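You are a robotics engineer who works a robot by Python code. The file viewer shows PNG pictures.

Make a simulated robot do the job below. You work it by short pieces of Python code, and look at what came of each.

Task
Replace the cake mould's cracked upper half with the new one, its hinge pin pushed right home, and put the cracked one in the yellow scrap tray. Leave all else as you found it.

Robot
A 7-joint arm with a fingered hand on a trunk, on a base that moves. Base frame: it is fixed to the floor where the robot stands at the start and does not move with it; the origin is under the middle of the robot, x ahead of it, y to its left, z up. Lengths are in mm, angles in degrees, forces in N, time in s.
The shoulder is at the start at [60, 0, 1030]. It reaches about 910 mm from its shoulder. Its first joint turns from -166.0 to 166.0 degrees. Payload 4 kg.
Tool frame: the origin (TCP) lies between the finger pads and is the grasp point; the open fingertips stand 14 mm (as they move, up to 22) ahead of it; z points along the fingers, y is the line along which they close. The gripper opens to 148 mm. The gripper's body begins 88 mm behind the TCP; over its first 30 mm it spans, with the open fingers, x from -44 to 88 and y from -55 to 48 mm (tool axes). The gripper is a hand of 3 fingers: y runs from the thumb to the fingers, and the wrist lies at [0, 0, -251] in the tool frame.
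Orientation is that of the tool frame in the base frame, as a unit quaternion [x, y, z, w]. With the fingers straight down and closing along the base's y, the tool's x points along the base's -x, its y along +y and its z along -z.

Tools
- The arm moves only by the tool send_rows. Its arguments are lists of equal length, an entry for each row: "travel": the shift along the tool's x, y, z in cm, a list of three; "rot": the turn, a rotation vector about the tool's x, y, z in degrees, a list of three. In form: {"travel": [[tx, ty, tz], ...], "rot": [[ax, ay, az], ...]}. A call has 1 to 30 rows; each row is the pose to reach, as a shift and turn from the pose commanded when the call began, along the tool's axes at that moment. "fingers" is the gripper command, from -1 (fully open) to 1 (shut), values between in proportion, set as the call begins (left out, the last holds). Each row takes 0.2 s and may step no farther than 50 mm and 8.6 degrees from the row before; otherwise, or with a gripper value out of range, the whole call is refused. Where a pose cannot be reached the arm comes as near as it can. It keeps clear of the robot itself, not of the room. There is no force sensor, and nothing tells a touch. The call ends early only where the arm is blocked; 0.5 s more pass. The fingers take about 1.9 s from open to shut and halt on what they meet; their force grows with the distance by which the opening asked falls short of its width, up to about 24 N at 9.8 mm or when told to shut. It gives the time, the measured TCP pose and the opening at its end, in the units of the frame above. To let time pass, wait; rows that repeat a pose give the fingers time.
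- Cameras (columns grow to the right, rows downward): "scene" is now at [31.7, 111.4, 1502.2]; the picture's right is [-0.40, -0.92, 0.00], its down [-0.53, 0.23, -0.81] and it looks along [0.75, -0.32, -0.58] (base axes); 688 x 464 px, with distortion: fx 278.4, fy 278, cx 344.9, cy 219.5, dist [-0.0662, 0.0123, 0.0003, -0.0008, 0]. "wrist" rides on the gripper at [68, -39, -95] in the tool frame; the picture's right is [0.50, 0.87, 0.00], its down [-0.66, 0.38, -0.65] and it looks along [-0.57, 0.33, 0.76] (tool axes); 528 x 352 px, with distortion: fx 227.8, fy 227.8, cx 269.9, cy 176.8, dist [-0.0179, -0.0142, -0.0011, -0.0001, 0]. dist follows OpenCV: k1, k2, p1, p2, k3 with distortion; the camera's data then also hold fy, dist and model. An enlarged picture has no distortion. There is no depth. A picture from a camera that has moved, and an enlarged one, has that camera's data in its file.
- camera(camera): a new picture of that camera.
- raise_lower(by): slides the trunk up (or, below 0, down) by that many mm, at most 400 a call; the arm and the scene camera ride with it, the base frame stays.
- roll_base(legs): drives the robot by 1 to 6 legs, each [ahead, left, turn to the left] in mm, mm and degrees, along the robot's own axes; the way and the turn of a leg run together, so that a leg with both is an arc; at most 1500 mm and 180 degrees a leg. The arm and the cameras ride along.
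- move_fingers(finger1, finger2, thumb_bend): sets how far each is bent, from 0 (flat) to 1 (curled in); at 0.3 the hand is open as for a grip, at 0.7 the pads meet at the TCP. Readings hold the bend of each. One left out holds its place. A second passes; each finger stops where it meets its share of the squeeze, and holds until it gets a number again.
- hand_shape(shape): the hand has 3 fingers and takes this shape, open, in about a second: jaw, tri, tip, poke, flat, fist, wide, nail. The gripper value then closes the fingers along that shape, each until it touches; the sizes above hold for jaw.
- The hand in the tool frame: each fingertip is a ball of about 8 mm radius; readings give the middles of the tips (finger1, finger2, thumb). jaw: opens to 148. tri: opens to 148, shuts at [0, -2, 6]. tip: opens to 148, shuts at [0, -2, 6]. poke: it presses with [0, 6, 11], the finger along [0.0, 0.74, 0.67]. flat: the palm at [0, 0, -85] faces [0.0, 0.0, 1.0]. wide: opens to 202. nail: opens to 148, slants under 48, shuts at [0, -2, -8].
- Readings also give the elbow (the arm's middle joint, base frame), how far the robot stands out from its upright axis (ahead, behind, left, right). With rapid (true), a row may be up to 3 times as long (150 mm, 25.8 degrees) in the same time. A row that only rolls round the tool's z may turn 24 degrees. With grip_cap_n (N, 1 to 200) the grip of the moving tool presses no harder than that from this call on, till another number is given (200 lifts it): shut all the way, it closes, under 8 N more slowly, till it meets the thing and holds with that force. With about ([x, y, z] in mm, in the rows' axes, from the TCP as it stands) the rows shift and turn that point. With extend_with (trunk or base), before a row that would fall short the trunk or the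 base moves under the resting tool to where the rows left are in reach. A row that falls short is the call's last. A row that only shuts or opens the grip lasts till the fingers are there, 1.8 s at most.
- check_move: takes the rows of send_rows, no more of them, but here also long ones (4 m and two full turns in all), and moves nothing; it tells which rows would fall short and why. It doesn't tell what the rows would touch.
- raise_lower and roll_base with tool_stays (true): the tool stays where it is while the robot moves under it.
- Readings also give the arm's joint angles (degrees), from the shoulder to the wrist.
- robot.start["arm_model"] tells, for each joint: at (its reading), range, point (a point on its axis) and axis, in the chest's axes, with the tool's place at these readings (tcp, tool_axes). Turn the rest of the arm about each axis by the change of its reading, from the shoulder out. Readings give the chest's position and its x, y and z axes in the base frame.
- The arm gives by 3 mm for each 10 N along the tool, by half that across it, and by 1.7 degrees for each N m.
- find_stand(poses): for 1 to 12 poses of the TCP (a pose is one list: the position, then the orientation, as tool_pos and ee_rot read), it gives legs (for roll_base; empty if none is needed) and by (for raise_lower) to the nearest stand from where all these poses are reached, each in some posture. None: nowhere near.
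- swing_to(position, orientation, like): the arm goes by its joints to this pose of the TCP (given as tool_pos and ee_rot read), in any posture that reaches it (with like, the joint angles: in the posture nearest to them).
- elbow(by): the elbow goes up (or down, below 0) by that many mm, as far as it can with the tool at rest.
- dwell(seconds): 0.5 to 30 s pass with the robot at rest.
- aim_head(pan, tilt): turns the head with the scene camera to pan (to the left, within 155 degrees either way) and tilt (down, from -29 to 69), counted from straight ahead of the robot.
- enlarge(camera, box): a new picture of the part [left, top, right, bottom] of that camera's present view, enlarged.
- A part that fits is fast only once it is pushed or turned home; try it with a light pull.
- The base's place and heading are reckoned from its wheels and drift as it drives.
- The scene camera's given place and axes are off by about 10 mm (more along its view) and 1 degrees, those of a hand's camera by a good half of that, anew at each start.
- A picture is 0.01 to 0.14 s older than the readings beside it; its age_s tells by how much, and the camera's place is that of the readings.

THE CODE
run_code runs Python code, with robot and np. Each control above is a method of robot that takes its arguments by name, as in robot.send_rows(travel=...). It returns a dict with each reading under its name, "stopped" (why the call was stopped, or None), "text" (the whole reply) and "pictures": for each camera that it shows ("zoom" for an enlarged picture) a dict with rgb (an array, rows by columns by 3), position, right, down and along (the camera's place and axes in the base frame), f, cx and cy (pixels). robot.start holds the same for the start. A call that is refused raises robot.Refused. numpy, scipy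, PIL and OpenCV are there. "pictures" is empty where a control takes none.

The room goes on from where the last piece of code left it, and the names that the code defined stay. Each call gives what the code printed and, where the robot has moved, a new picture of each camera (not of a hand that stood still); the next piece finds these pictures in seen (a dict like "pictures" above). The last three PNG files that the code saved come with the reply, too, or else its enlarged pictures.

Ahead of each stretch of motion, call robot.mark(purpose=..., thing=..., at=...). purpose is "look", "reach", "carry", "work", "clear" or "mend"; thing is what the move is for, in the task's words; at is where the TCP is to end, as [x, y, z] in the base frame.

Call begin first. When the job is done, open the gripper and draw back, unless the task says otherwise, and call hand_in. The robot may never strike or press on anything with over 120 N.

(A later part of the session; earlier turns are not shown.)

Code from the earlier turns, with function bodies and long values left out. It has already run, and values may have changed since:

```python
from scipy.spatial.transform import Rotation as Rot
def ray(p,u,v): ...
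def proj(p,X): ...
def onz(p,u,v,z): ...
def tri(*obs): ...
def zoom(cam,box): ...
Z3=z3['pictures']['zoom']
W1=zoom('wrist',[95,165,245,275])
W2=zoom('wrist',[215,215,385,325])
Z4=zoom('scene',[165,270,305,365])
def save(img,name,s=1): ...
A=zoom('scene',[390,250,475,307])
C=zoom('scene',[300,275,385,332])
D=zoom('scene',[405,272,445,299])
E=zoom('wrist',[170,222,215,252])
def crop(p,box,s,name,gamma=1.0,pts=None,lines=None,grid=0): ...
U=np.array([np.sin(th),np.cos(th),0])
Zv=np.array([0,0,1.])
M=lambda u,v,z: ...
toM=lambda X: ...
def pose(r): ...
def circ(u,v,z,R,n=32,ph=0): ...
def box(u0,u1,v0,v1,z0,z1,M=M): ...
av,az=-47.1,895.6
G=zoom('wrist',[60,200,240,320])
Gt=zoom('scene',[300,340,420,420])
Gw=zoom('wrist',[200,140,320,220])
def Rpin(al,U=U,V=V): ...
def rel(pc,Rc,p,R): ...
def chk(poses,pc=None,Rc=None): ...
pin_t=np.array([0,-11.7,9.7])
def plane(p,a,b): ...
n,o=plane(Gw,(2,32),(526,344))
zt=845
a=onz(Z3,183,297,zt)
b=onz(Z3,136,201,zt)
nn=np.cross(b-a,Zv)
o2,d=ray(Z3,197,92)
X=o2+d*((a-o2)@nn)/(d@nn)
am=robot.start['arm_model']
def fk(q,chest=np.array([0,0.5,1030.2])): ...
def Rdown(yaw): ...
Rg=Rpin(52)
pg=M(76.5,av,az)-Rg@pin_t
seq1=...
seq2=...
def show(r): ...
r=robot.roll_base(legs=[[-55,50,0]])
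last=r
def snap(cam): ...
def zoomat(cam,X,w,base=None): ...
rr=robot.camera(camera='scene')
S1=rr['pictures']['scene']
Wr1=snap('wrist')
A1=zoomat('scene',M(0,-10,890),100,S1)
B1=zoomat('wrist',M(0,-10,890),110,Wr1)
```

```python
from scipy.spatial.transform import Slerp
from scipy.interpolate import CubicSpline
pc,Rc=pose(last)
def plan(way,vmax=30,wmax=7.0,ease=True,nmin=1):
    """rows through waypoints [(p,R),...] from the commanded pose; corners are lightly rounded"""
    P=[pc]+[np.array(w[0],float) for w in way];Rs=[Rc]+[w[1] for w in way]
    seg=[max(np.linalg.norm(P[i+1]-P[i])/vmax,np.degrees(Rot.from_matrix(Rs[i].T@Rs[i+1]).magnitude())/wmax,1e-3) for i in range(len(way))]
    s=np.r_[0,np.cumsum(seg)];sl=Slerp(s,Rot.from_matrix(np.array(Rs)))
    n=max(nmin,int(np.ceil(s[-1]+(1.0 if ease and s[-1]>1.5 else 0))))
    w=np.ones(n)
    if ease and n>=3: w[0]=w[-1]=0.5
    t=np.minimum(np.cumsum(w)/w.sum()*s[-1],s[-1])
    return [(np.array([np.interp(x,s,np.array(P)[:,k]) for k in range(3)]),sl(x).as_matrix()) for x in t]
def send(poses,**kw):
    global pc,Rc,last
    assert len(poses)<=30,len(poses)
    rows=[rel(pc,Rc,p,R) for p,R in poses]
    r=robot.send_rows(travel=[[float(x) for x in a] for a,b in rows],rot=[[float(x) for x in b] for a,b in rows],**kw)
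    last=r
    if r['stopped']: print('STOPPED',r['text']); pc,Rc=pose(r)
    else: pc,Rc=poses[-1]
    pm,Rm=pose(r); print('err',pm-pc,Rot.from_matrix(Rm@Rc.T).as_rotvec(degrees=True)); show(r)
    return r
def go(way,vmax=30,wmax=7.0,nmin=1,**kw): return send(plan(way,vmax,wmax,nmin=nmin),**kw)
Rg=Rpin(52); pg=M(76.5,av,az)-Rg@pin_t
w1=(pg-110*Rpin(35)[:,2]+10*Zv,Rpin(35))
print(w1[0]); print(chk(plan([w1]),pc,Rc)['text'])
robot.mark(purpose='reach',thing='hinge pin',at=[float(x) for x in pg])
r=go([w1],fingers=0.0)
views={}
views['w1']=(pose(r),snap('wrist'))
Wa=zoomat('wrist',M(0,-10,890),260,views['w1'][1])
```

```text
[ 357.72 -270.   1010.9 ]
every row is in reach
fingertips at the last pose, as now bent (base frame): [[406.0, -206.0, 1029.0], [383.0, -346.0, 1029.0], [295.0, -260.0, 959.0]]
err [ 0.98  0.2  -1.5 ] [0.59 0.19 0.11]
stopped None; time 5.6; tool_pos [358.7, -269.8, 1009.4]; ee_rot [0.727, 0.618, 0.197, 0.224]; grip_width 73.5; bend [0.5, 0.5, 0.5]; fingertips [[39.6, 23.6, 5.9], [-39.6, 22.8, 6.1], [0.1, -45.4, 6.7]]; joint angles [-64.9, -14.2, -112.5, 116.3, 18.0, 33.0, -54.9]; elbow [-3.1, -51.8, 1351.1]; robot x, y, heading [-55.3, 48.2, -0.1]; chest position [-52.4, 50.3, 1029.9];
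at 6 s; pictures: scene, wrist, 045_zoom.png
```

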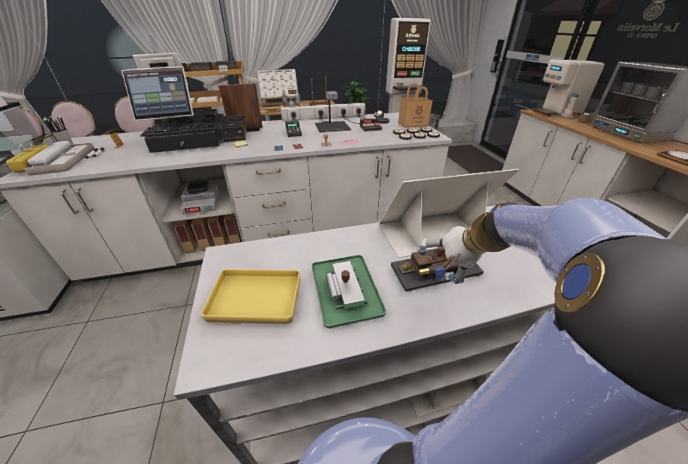

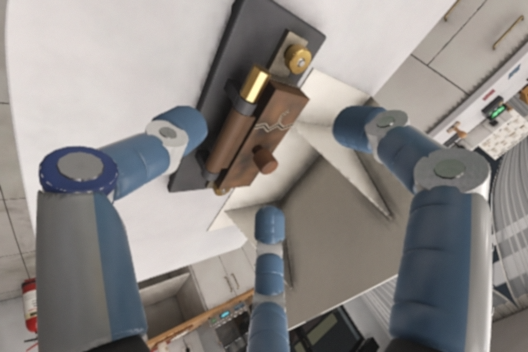

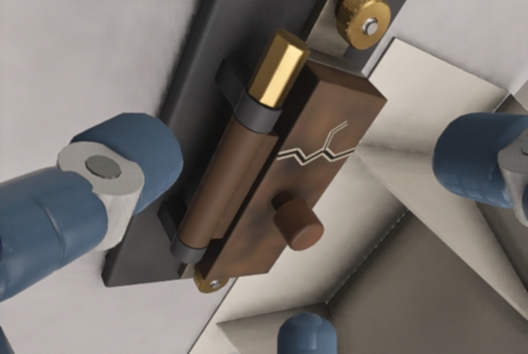

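```python
Wa1=zoom('wrist',[205,40,355,140]); Wa2=zoom('wrist',[160,110,310,210])
lines=[circ(u,av,az,11.5) for u in (59,46,-45,-58)]+[circ(u,av,az,9.7,8) for u in (59,89)]+box(-78.5,78.5,-28.1,28.1,884,904.7)
crop(Wa1,(0,0,528,354),2,'a.png',0.7,grid=25)
crop(Wa2,(0,0,528,354),2,'b.png',0.7,grid=25)
crop(Wa,(0,0,528,354),2,'c.png',0.7,lines=lines,grid=25)
```

```text
at 6 s; pictures: a.png, b.png, c.png
```

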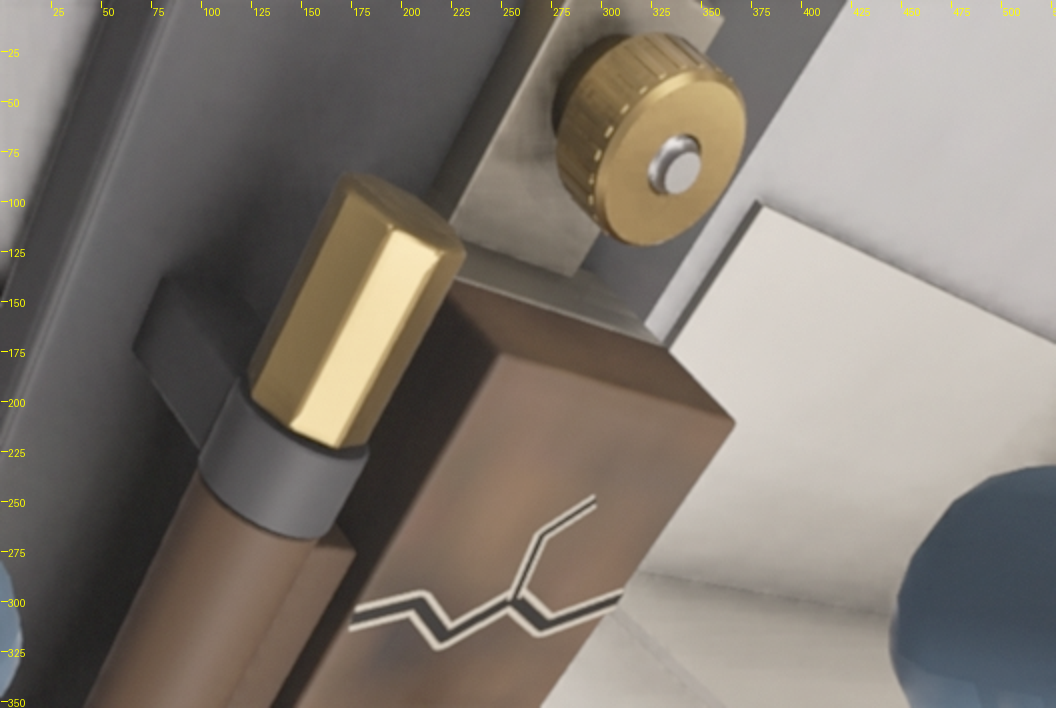

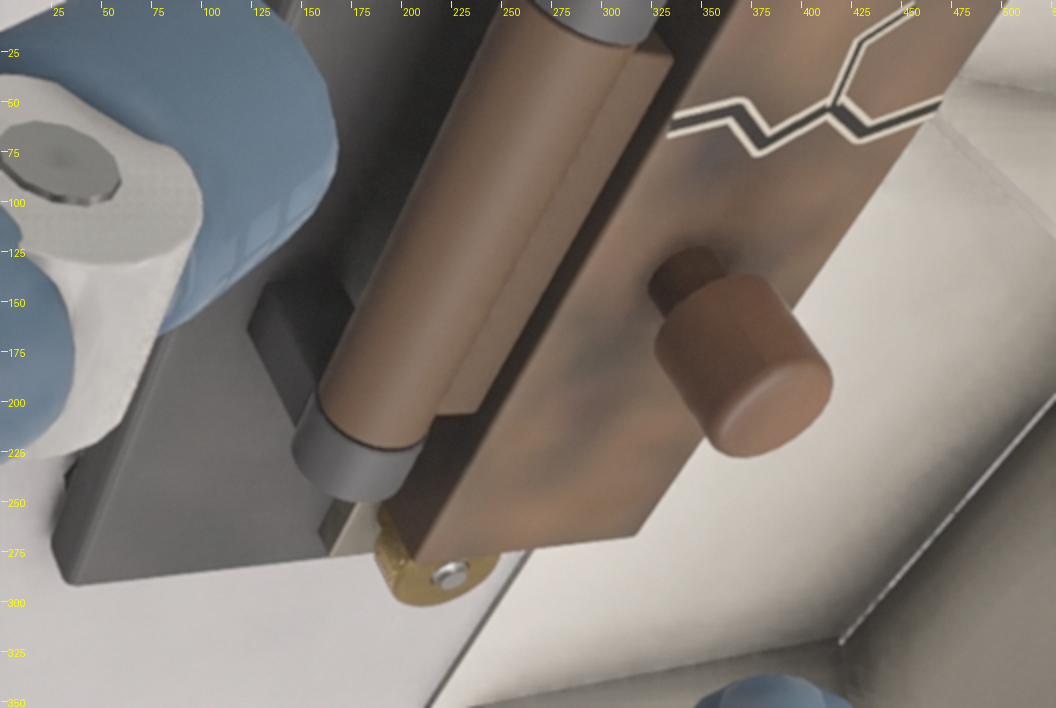

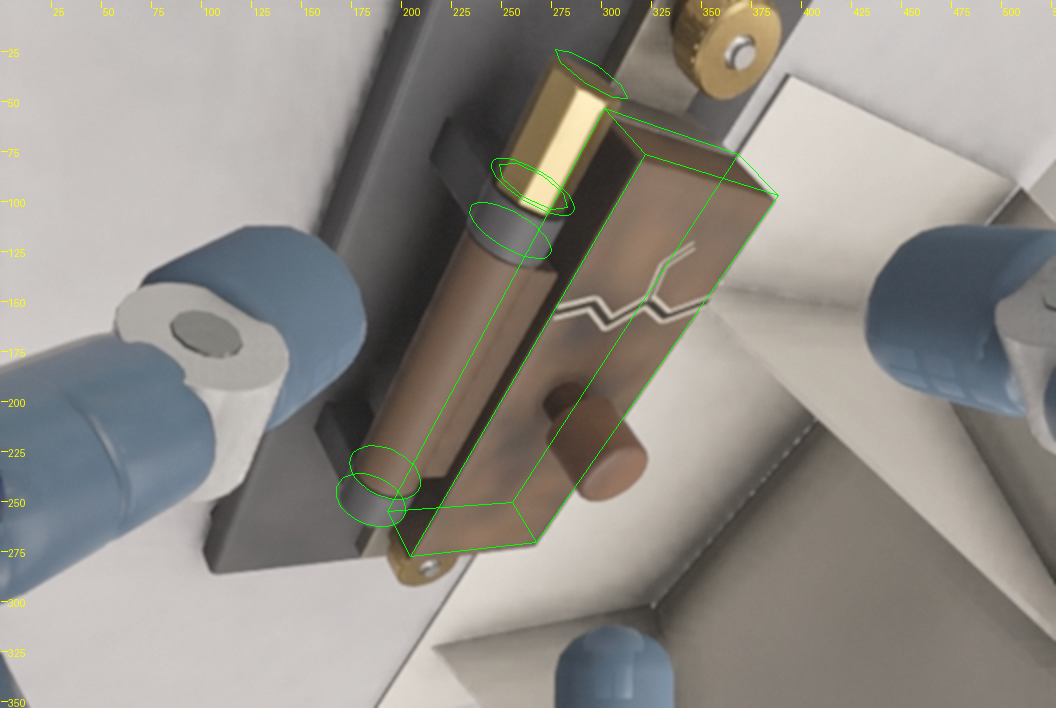

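```python
pin_t=np.array([0,-11.7,6.0]); Rg=Rpin(62); pg=M(76.0,av,az)-Rg@pin_t
w2=(pg-45*Rg[:,2],Rg)
print(chk([w2,(pg,Rg),(pg+70*U,Rg),(pg+145*U,Rg),(M(170,-130,865),Rpin(0))],pc,Rc)['text'])
r=go([w2],fingers=0.3)
views['w2']=(pose(r),snap('wrist'))
Wb=zoomat('wrist',M(30,-20,895),260,views['w2'][1])
Wb1=zoomat('wrist',M(70,-20,895),170,views['w2'][1]); Wb2=zoomat('wrist',M(-30,-20,905),150,views['w2'][1])
crop(Wb1,(0,0,528,354),2,'a.png',0.7,grid=25)
crop(Wb2,(0,0,528,354),2,'b.png',0.7,grid=25)
crop(Wb,(0,0,528,354),2,'c.png',0.7,lines=lines,grid=25)
```

```text
every row is in reach
fingertips at the last pose, as now bent (base frame): [[383.0, -139.0, 859.0], [370.0, -216.0, 859.0], [310.0, -167.0, 859.0]]
err [2.47 1.13 0.53] [-0.06 -0.12 -0.01]
stopped None; time 7.1; tool_pos [383.8, -273.2, 930.4]; ee_rot [0.652, 0.555, 0.334, 0.393]; grip_width 51.6; bend [0.56, 0.56, 0.56]; fingertips [[28.8, 17.3, 6.7], [-29.1, 17.3, 6.0], [-0.2, -34.1, 6.5]]; joint angles [-56.5, -58.9, -102.4, 133.5, 12.2, -10.2, -80.3]; elbow [-126.1, -212.9, 1197.8]; robot x, y, heading [-55.3, 48.3, -0.1]; chest position [-52.3, 50.4, 1029.9];
at 7 s; pictures: scene, wrist, a.png, b.png, c.png
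```

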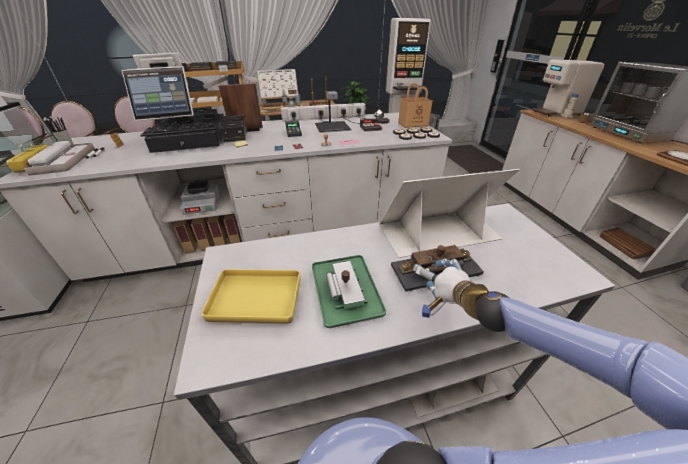

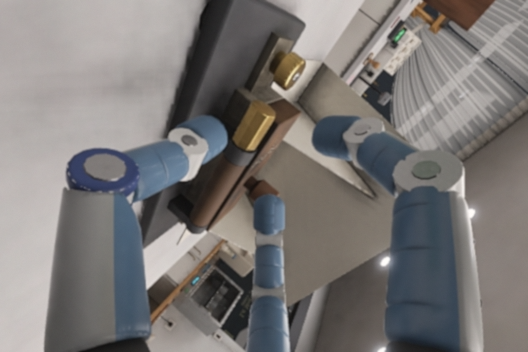

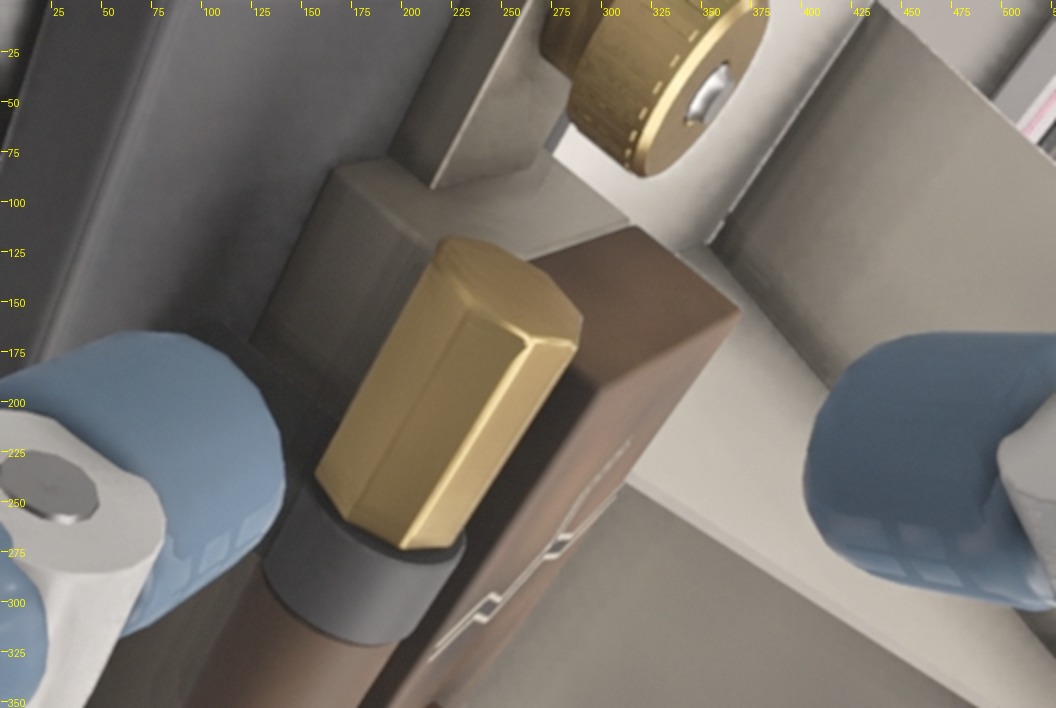

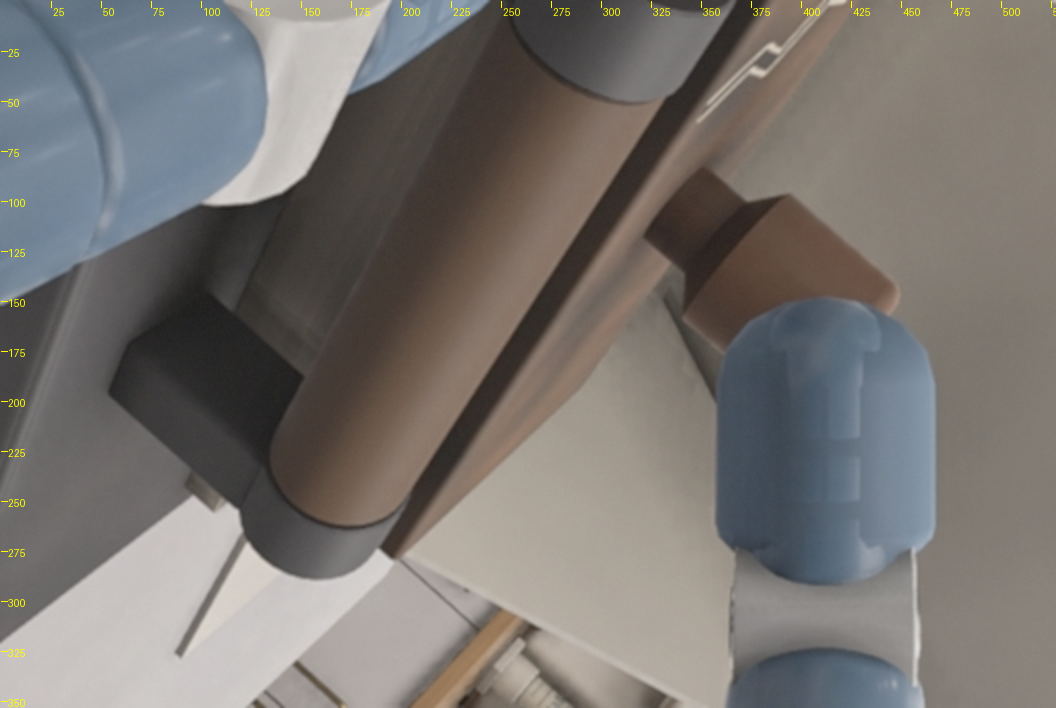

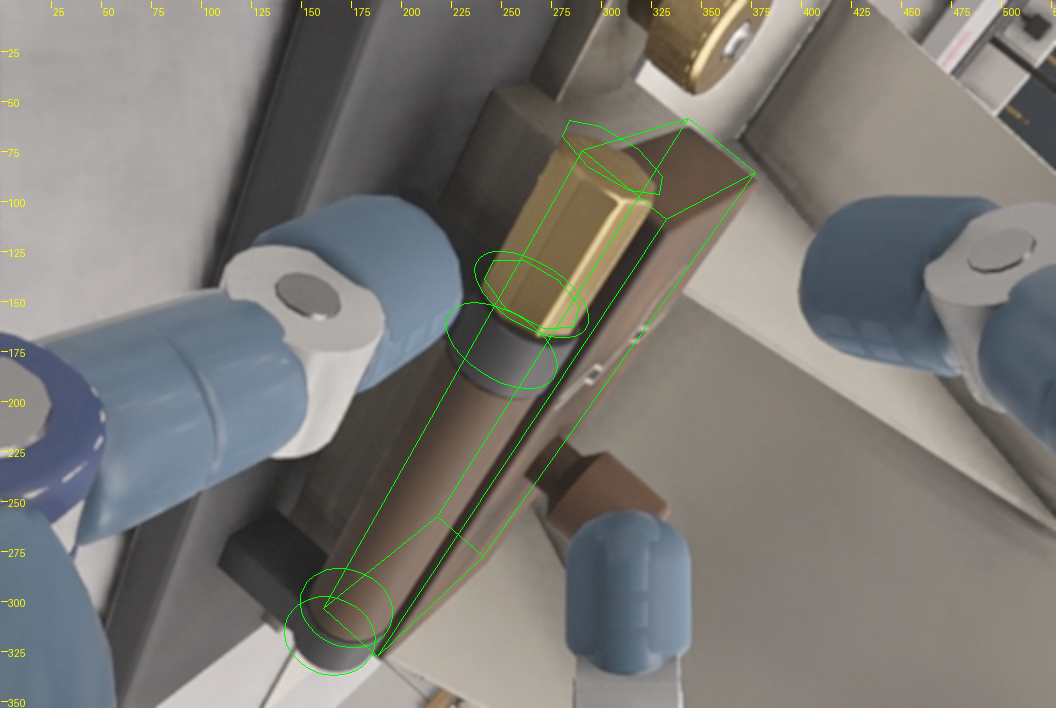

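```python
from scipy.optimize import least_squares
d2=lambda x,y,s=2:(x/s-.5,y/s-.5)
# each view: (picture, camera kind, base epoch)
VW=dict(A=(A,'s',0),D=(D,'s',0),Z3=(Z3,'s',0),A1=(A1,'s',1),W1=(W1,'w',0),E=(E,'w',0),B1=(B1,'w',1),Wa1=(Wa1,'w',1),Wa2=(Wa2,'w',1),Wb1=(Wb1,'w',1),Wb2=(Wb2,'w',1))
OBS=dict(
 fl=dict(A=(140,148),A1=(153,174),Wa1=d2(735,423),Wb1=d2(740,310),W1=(310,304),B1=(398,290)),
 nl=dict(A=(205,258),A1=(209,256),Wa1=d2(501,353),Wb1=d2(601,387),B1=(443,243)),
 nr=dict(A=(591,180),A1=(515,197),Wa2=d2(417,560),Wb2=d2(397,558)),
 fr=dict(A=(509,77),A1=(448,121),Wa2=d2(636,535),Wb2=d2(582,388)),
 flb=dict(Wa1=d2(668,348),Wb1=d2(636,225),A1=(145,210)),
 sl=dict(Wa1=d2(682,172),A=(97,243),A1=(119,246),B1=(484,260),W1=(370,282)),
 sr=dict(Wa2=d2(451,577),A=(603,138),A1=(525,170)),
 cj=dict(Wa1=d2(515,600),A=(265,175),A1=(254,195),B1=(333,246),Wb1=d2(560,545),D=(318,44)),
 snl=dict(Wa1=d2(762,204),A=(30,177),A1=(63,205),Z3=(183,296)),
 snr=dict(Wb2=d2(182,657),Z3=(480,243)),
 o1=dict(Wa1=d2(395,229),Wb1=d2(530,343),D=(221,299),E=(409,279)),
 o2=dict(Wa1=d2(442,254),Wb1=d2(574,346),D=(209,266),E=(389,308)),
 i1=dict(Wa1=d2(291,427),Wb1=d2(403,547),D=(354,272),E=(255,217)),
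 i2=dict(Wa1=d2(337,447),Wb1=d2(451,546),D=(341,238),E=(233,249)),
)
CAL=dict(s=np.zeros(6),w=np.zeros(6),b=np.zeros(3))
def fix(p,kind,ep=1,cal=None,extra=None):
    cal=cal or CAL;c=cal[kind]
    Rm=np.stack([p['right'],p['down'],p['along']],1); u_,_,vt=np.linalg.svd(Rm); Rm=u_@vt
    pos=np.array(p['position'])+Rm@c[:3]; Rm=Rm@Rot.from_rotvec(np.radians(c[3:])).as_matrix()
    if extra is not None: pos=pos+extra[:3]; Rm=Rot.from_rotvec(np.radians(extra[3:])).as_matrix()@Rm
    if ep==0:
        Rz=Rot.from_euler('z',cal['b'][2],degrees=True).as_matrix(); pos=Rz@pos+np.r_[cal['b'][:2],0]; Rm=Rz@Rm
    q=dict(p);q.update(position=pos,right=Rm[:,0],down=Rm[:,1],along=Rm[:,2]);return q
def BA(verbose=True):
    names=list(OBS)
    X0=[tri(*[(fix(*VW[v]),*uv) for v,uv in OBS[n].items()])[0] for n in names]
    stations=sorted({tuple(np.round(VW[v][0]['position'],1)) for v in VW}); si={v:stations.index(tuple(np.round(VW[v][0]['position'],1))) for v in VW}
    ns=len(stations)
    def unpack(x): return dict(s=x[:6],w=x[6:12],b=x[12:15]),x[15:15+6*ns].reshape(-1,6),x[15+6*ns:].reshape(-1,3)
    def res(x,det=False):
        cal,ex,X=unpack(x);cams={v:fix(*VW[v],cal=cal,extra=ex[si[v]]) for v in VW};r=[];dd=[]
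        for n,Xi in zip(names,X):
            for v,uv in OBS[n].items():
                e=proj(cams[v],Xi)[0]-np.array(uv); sg=max(1.0,cams[v]['f']/1500); r+=list(e/sg); dd.append((n,v,np.round(e,1)))
        r+=list(cal['s']/[8,8,12,.8,.8,.8])+list(cal['w']/[4,4,6,.5,.5,.5])+list(cal['b']/[3,3,.3])+list((ex/[.3,.3,.3,.06,.06,.06]).ravel())
        return dd if det else np.array(r)
    s=least_squares(res,np.r_[CAL['s'],CAL['w'],CAL['b'],np.zeros(6*ns),np.ravel(X0)],loss='soft_l1')
    cal,ex,X=unpack(s.x);CAL.update(cal);cov=np.sqrt(np.diag(np.linalg.inv(s.jac.T@s.jac)));sc,_,sX=unpack(cov)
    print('cost',s.cost,'n',len(s.fun));print(cal);print('sd',sc)
    if verbose:
        for n,Xi,e in zip(names,X,sX): print(n,Xi,toM(Xi),e)
    print([d for d in res(s.x,True) if np.abs(d[2]).max()>2])
    return dict(zip(names,X))
PT=BA()
```

```text
cost 18.23817161151524 n 167
{'s': array([-1.39,  2.57,  0.04,  0.11,  0.01, -0.26]), 'w': array([ 3.  , -0.89, -1.59, -0.17, -0.12, -0.26]), 'b': array([ 0.87, -2.14,  0.05])}
sd {'s': array([5.04, 4.7 , 6.3 , 0.32, 0.35, 0.36]), 'w': array([1.69, 1.71, 2.24, 0.27, 0.26, 0.32]), 'b': array([1.51, 1.48, 0.17])}
fl [ 493.44 -288.69  908.11] [ 79.75  26.33 908.11] [1.31 2.05 1.53]
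nl [ 438.39 -279.98  907.96] [ 79.54 -29.41 907.96] [1.18 1.83 1.53]
nr [ 414.42 -433.98  908.98] [-76.31 -28.44 908.98] [0.98 2.16 1.57]
fr [ 468.73 -442.35  909.53] [-75.89  26.51 909.53] [1.2  2.39 1.54]
flb [ 493.23 -288.32  887.31] [ 80.08  26.06 887.31] [1.57 2.01 1.59]
sl [ 470.35 -257.01  893.97] [107.32  -1.53 893.97] [1.45 2.04 1.67]
sr [ 438.51 -467.7   893.81] [-105.75    0.73  893.81] [2.09 3.69 2.65]
cj [ 462.64 -323.01  909.77] [ 40.94   1.41 909.77] [1.28 1.89 1.6 ]
snl [ 544.37 -278.68  847.76] [ 97.77  75.01 847.76] [3.08 2.55 2.6 ]
snr [ 472.72 -695.    852.08] [-324.65   70.83  852.08] [2.24 5.78 2.49]
o1 [ 416.16 -266.87  904.07] [ 88.93 -53.45 904.07] [1.2  1.78 1.53]
o2 [ 422.53 -267.8   906.68] [ 89.03 -47.01 906.68] [1.2  1.8  1.53]
i1 [ 411.29 -295.99  904.11] [ 59.4  -53.59 904.11] [1.09 1.67 1.52]
i2 [ 417.72 -296.89  907.17] [ 59.55 -47.1  907.17] [1.09 1.7  1.52]
[('flb', 'A1', array([ 1.8, -2.8])), ('cj', 'Wb1', array([-3.3,  1.3]))]
at 7 s; pictures: none, as the robot has not moved
```

```python
Fa=zoom('wrist',[50,100,250,233]); Fb=zoom('wrist',[290,100,490,233]); Fc=zoom('wrist',[170,185,370,318])
crop(Fa,(0,0,528,354),2,'a.png',0.8,grid=25)
crop(Fb,(0,0,528,354),2,'b.png',0.8,grid=25)
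crop(Fc,(0,0,528,354),2,'c.png',0.8,grid=25)
```

```text
at 7 s; pictures: a.png, b.png, c.png
```

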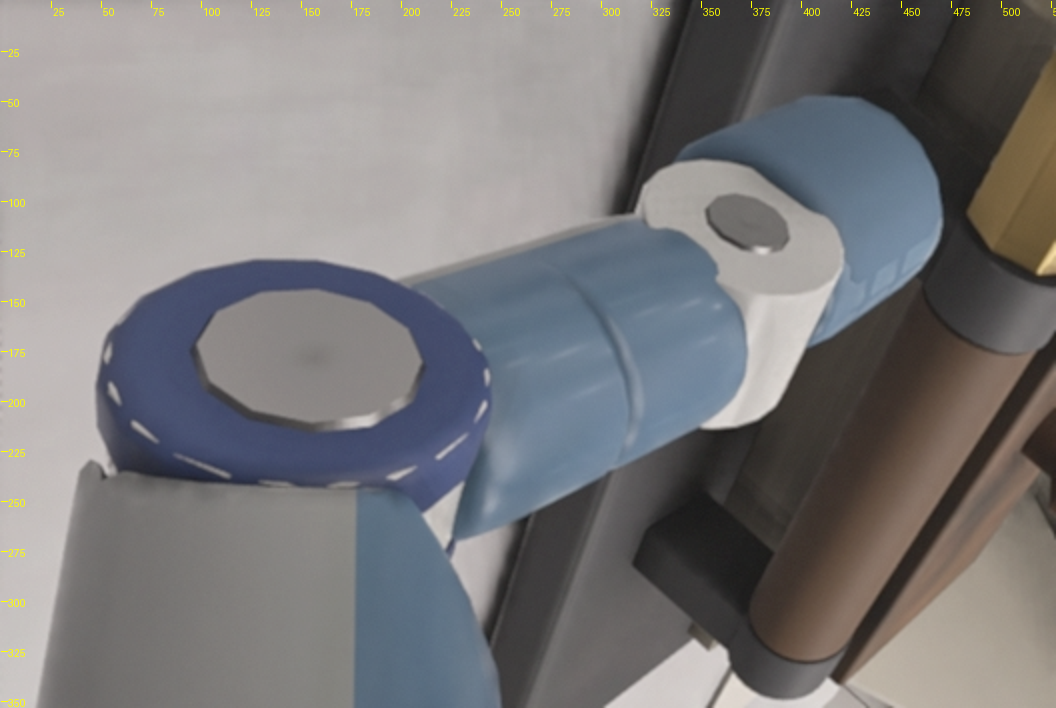

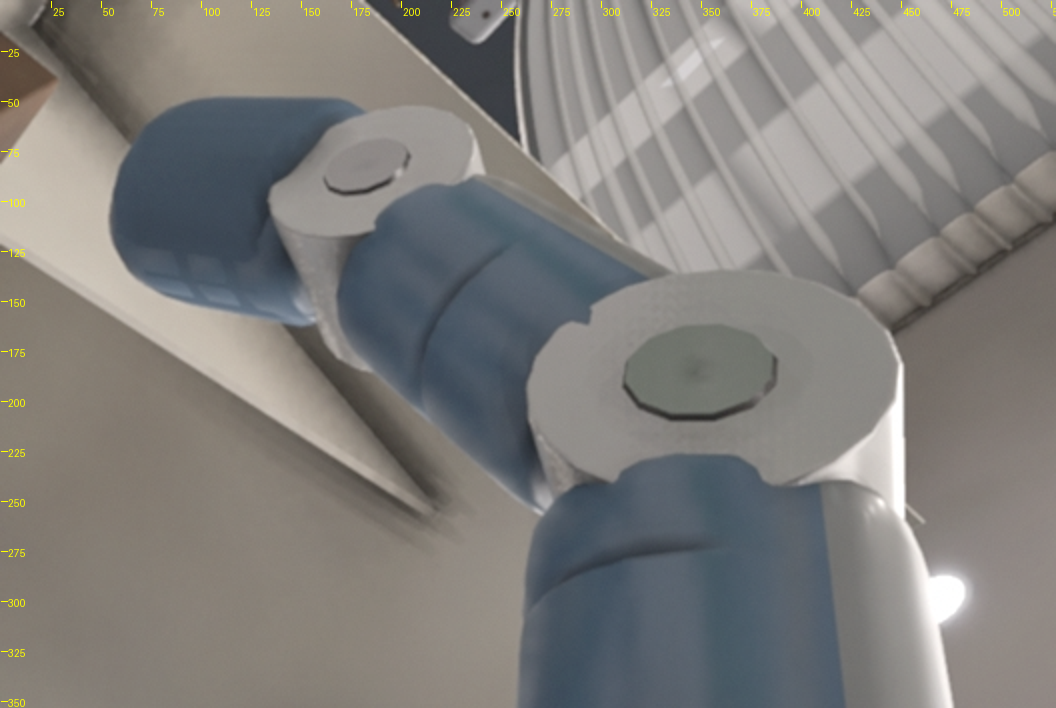

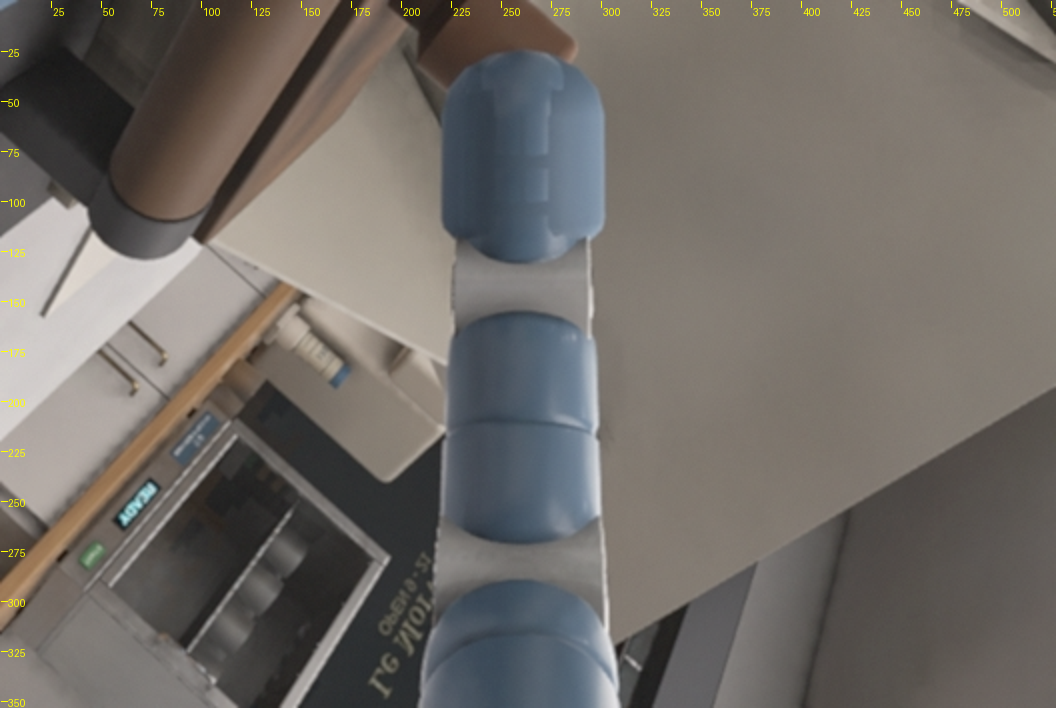

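```python
def ball(p,c,R=8):
    d=c-p['position'];d/=np.linalg.norm(d);a=np.cross(d,p['down']);a/=np.linalg.norm(a);b=np.cross(d,a)
    return np.array([c+R*(np.cos(t)*a+np.sin(t)*b) for t in np.linspace(0,2*np.pi,33)])
pm,Rm=pose(last);tipsW=np.array(last['fingertips'])@Rm.T+pm
for p,n in ((Fa,'a'),(Fb,'b'),(Fc,'c')):
    crop(p,(0,0,528,354),2,n+'.png',0.8,grid=25,lines=[ball(p,t) for t in tipsW],pts=tipsW)
    print(proj(p,tipsW),proj(fix(p,'w'),tipsW))
```

```text
[[736.21 112.76]
 [590.05 279.9 ]
 [445.7  109.68]] [[721.19 117.2 ]
 [579.25 280.79]
 [434.44 112.95]]
[[ 106.67  112.84]
 [ -39.36  279.84]
 [-183.59  109.76]] [[  91.66  117.28]
 [ -50.15  280.73]
 [-194.83  113.03]]
[[ 425.11 -113.22]
 [ 275.43   57.94]
 [ 127.6  -116.38]] [[ 409.72 -108.68]
 [ 264.37   58.86]
 [ 116.07 -113.03]]
at 7 s; pictures: a.png, b.png, c.png
```

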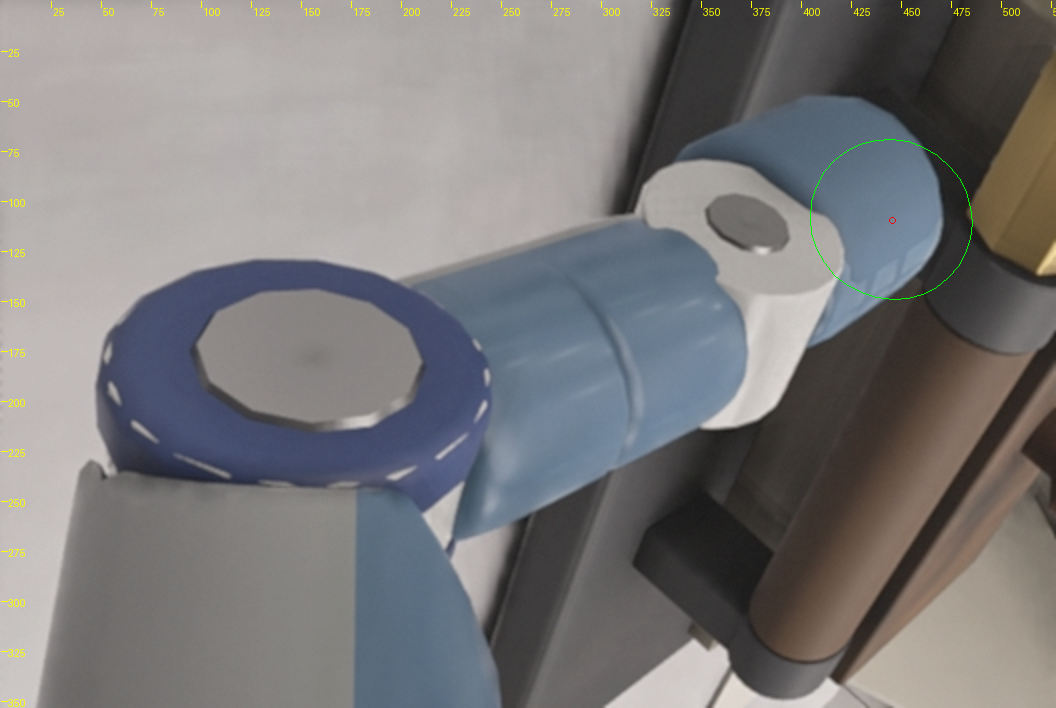

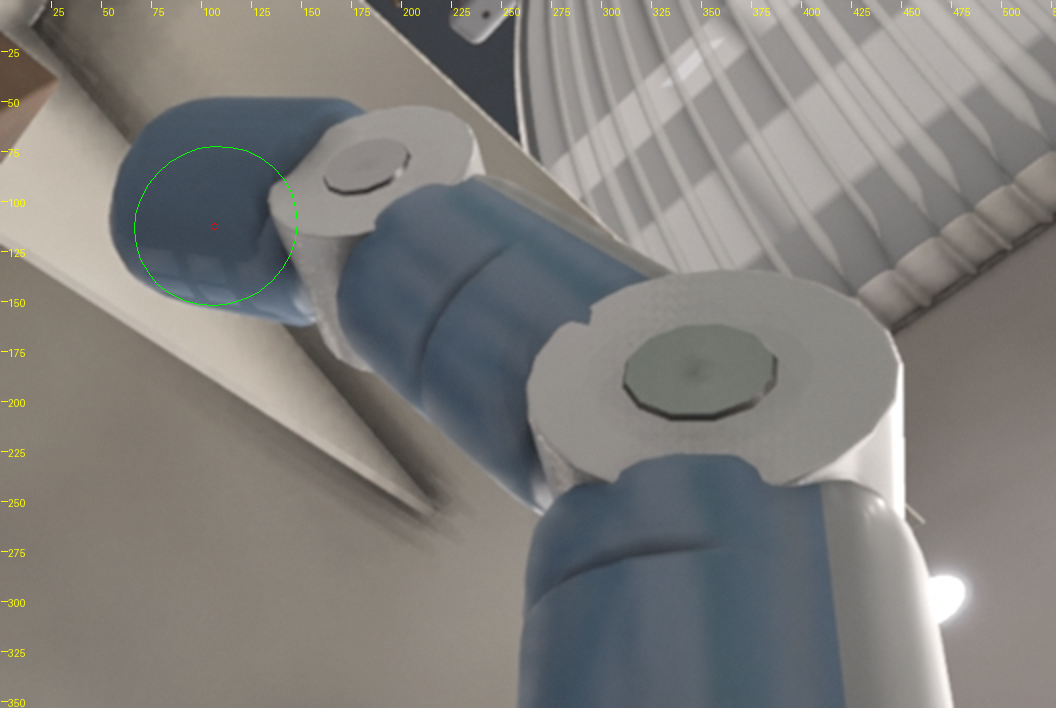

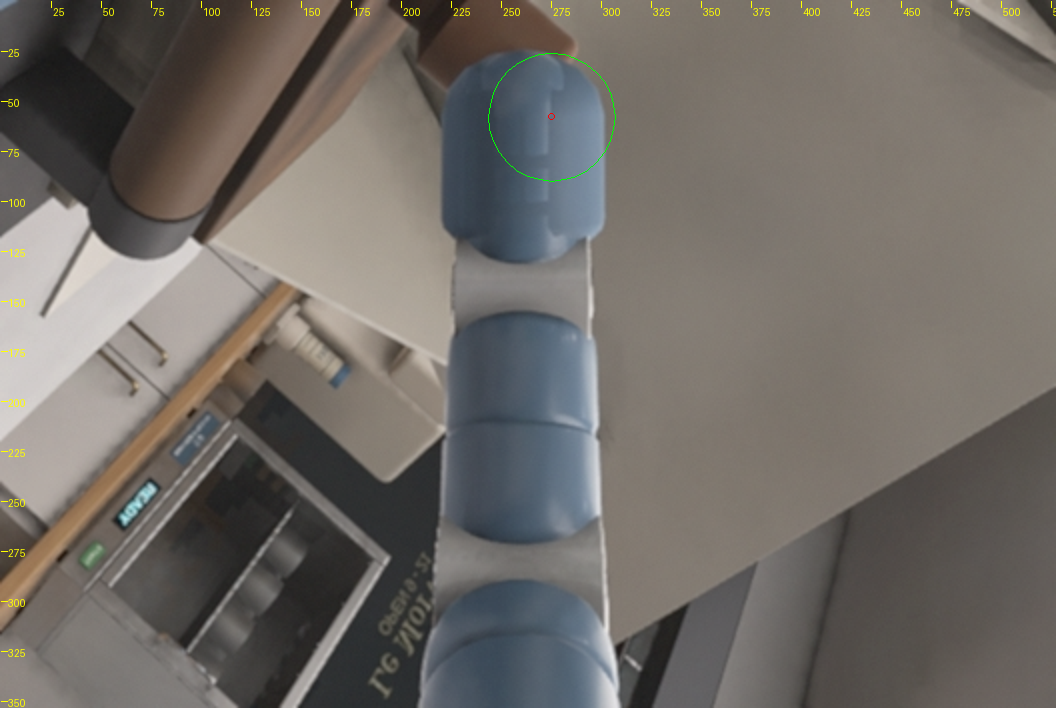

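```python
FING=[(Fa,tipsW[2],0,431,2.5),(Fb,tipsW[0],0,95,2.5),(Fc,tipsW[1],0,261,1.5),(Fc,tipsW[1],1,58,4)]
def BA(verbose=True):
    names=list(OBS)
    X0=[tri(*[(fix(*VW[v]),*uv) for v,uv in OBS[n].items()])[0] for n in names]
    stations=sorted({tuple(np.round(VW[v][0]['position'],1)) for v in VW}); si={v:stations.index(tuple(np.round(VW[v][0]['position'],1))) for v in VW}
    ns=len(stations)
    def unpack(x): return dict(s=x[:6],w=x[6:12],b=x[12:15]),x[15:15+6*ns].reshape(-1,6),x[15+6*ns:].reshape(-1,3)
    def res(x,det=False):
        cal,ex,X=unpack(x);cams={v:fix(*VW[v],cal=cal,extra=ex[si[v]]) for v in VW};r=[];dd=[]
        for n,Xi in zip(names,X):
            for v,uv in OBS[n].items():
                e=proj(cams[v],Xi)[0]-np.array(uv); sg=max(1.0,cams[v]['f']/1500); r+=list(e/sg); dd.append((n,v,np.round(e,1)))
        for p,Xf,k,val,sg in FING: r.append((proj(fix(p,'w',cal=cal),Xf)[0][k]-val)/sg)
        Pn=dict(zip(names,X))
        for a,b in LEVEL: r.append((Pn[a][2]-Pn[b][2])/0.15)
        r+=list(cal['s']/[8,8,12,.8,.8,.8])+list(cal['w']/[4,4,6,.5,.5,.5])+list(cal['b']/[3,3,.3])+list((ex/[.3,.3,.3,.06,.06,.06]).ravel())
        return dd if det else np.array(r)
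    s=least_squares(res,np.r_[CAL['s'],CAL['w'],CAL['b'],np.zeros(6*ns),np.ravel(X0)],loss='soft_l1')
    cal,ex,X=unpack(s.x);CAL.update(cal);cov=np.sqrt(np.diag(np.linalg.inv(s.jac.T@s.jac)));sc,_,sX=unpack(cov)
    print('cost',s.cost,'n',len(s.fun));print(cal);print('sd',sc)
    if verbose:
        for n,Xi,e in zip(names,X,sX): print(n,Xi,toM(Xi),e)
    print([d for d in res(s.x,True) if np.abs(d[2]).max()>2])
    return dict(zip(names,X))
LEVEL=[('fl','nl'),('fl','nr'),('fl','fr'),('sl','sr'),('snl','snr'),('o1','i1'),('o2','i2')]
PT=BA()
d=PT['fl']+PT['nl']-PT['fr']-PT['nr'];print('yaw',np.degrees(np.arctan2(d[0],d[1])))
```

```text
cost 22.547171999516365 n 178
{'s': array([-2.53,  1.74,  5.03,  0.13,  0.28, -0.07]), 'w': array([ 3.87, -0.23,  0.44, -0.24, -0.41, -0.04]), 'b': array([ 0.83, -2.13,  0.03])}
sd {'s': array([4.02, 4.16, 5.01, 0.29, 0.26, 0.26]), 'w': array([0.57, 1.06, 1.22, 0.18, 0.16, 0.19]), 'b': array([1.37, 1.46, 0.16])}
fl [ 493.71 -290.54  908.63] [ 77.96  26.89 908.63] [1.19 1.09 0.82]
nl [ 438.78 -281.47  908.6 ] [ 78.14 -28.78 908.6 ] [0.92 0.97 0.82]
nr [ 414.67 -435.56  908.62] [-77.83 -27.94 908.62] [0.85 1.24 0.82]
fr [ 469.32 -444.86  908.67] [-78.27  27.49 908.67] [1.12 1.36 0.83]
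flb [ 493.55 -290.09  887.88] [ 78.38  26.66 887.88] [1.43 1.13 1.  ]
sl [ 471.01 -258.89  894.43] [105.57  -0.58 894.43] [1.25 1.07 1.09]
sr [ 437.82 -468.16  894.43] [-106.31    0.12  894.43] [1.26 1.66 1.1 ]
cj [ 462.89 -324.6   910.16] [ 39.41   1.92 910.16] [1.15 1.1  1.01]
snl [ 543.48 -280.29  849.56] [ 96.04  74.38 849.56] [2.04 1.48 1.55]
snr [ 472.85 -699.5   849.57] [-329.07   71.69  849.57] [1.98 4.32 1.55]
o1 [ 416.83 -268.36  904.64] [ 87.56 -52.54 904.64] [0.91 0.92 0.81]
o2 [ 423.   -269.24  907.44] [ 87.68 -46.32 907.44] [0.92 0.93 0.81]
i1 [ 411.84 -297.33  904.62] [ 58.17 -52.84 904.62] [0.81 0.88 0.81]
i2 [ 418.38 -298.35  907.5 ] [ 58.21 -46.22 907.5 ] [0.83 0.89 0.81]
[('flb', 'A1', array([ 1.6, -2.9])), ('cj', 'Wb1', array([-3.1,  1.5]))]
yaw 8.935292412244195
at 7 s; pictures: none, as the robot has not moved
```

```python
th=np.radians(8.95)
U=np.array([np.sin(th),np.cos(th),0]);V=np.array([np.cos(th),-np.sin(th),0])
O=(PT['fl']+PT['nl']+PT['fr']+PT['nr'])/4; ztop=O[2]; O=O*[1,1,0]
print(O,ztop,[toM(PT[k]) for k in ('o1','o2','i1','i2','fl','nl')])
def Rpin(al):
    a=np.radians(al); z=np.sin(a)*V-np.cos(a)*Zv; y=np.cos(a)*V+np.sin(a)*Zv
    return np.stack([U,y,z],1)
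av,az=-45.6,898.0
def model(): return [circ(u,av,az,11.0) for u in (57.5,45.5,-45.5,-57.5)]+[circ(u,av,az,9.6,8,ph=0.03) for u in (58,88)]+box(-78,78,-27.8,27.8,887.8,908.6)
crop(fix(Wb1,'w'),(0,0,528,354),2,'a.png',0.7,lines=model(),grid=25)
crop(fix(Wa1,'w'),(0,0,528,354),2,'b.png',0.7,lines=model(),grid=25)
crop(fix(Wb2,'w'),(0,0,528,354),2,'c.png',0.7,lines=model(),grid=25)
```

```text
[ 454.12 -363.11    0.  ] 908.6274676572978 [array([ 87.79, -51.57, 904.64]), array([ 87.88, -45.35, 907.44]), array([ 58.4 , -52.  , 904.62]), array([ 58.41, -45.38, 907.5 ]), array([ 77.85,  27.82, 908.63]), array([ 78.26, -27.86, 908.6 ])]
at 7 s; pictures: a.png, b.png, c.png
```

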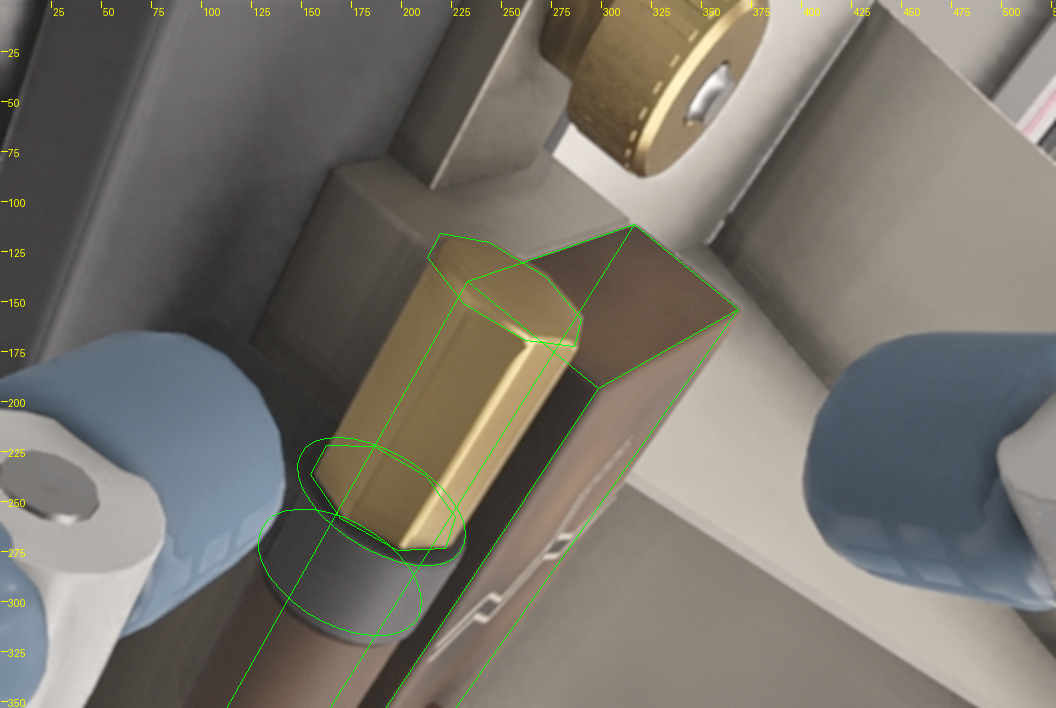

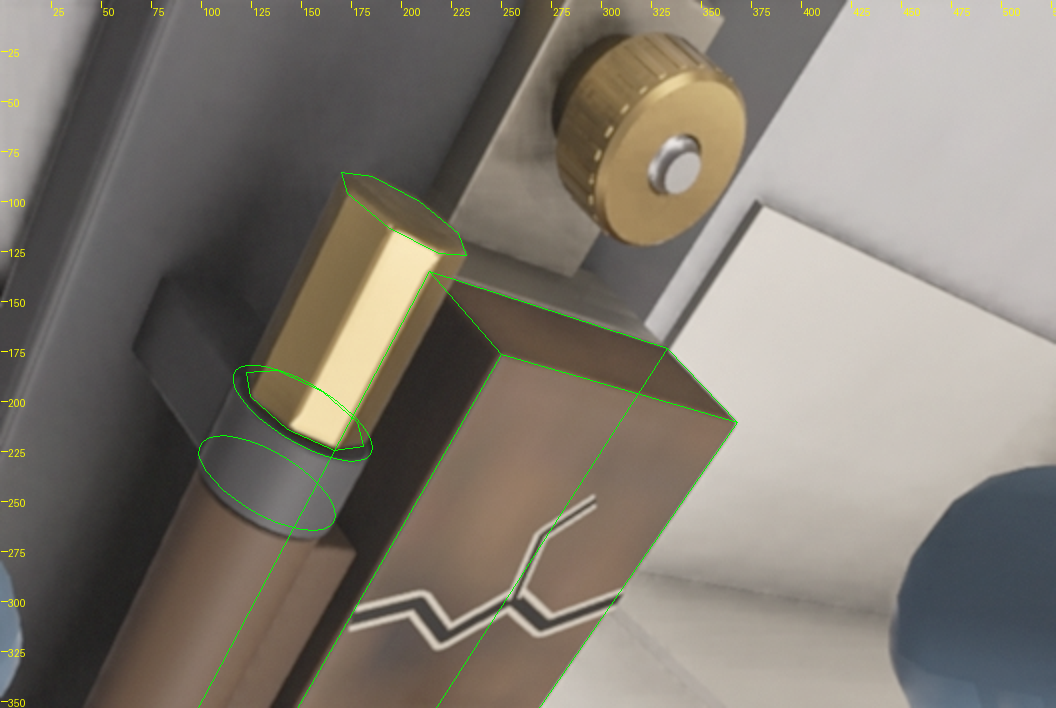

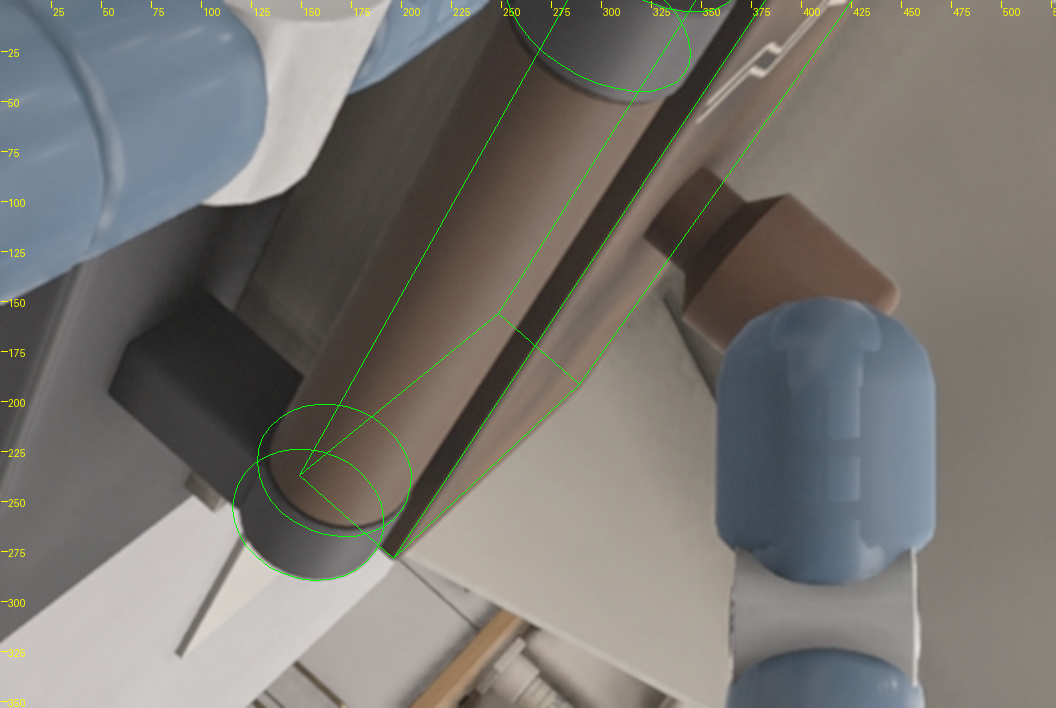

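```python
av,az=-45.3,898.3
pc,Rc=pose(last)
pin_t=np.array([0,-11.5,6.3]); Rg=Rpin(64); pg=M(75.0,av,az)-Rg@pin_t
robot.mark(purpose='reach',thing='hinge pin',at=[float(x) for x in pg])
r=go([(pg,Rg)],vmax=14)
views['g0']=(pose(r),snap('wrist'))
pm,Rm=pose(r);print('pin in tool',Rm.T@(M(75,av,az)-pm))
Wc=zoomat('wrist',M(70,av,az),200,views['g0'][1])
crop(fix(Wc,'w'),(0,0,528,354),2,'a.png',0.7,lines=model(),grid=25)
Sc=zoomat('scene',M(70,av,az),60)
crop(fix(Sc,'s'),(0,0,688,459),1.4,'b.png',0.7,grid=25)
```

```text
err [-0.63 -0.72 -3.3 ] [ 0.06  0.09 -0.01]
stopped None; time 8.4; tool_pos [419.8, -282.6, 908.1]; ee_rot [0.645, 0.551, 0.344, 0.402]; grip_width 51.6; bend [0.56, 0.56, 0.56]; fingertips [[28.8, 17.3, 6.7], [-29.1, 17.3, 6.0], [-0.2, -34.1, 6.5]]; joint angles [-63.9, -66.4, -105.7, 128.6, 12.9, -14.1, -85.5]; elbow [-96.3, -247.7, 1153.8]; robot x, y, heading [-55.3, 48.2, -0.1]; chest position [-52.2, 48.7, 1032.6]; 
pin in tool [ 0.8  -8.31  5.32]
at 8 s; pictures: scene, wrist, a.png, b.png
```

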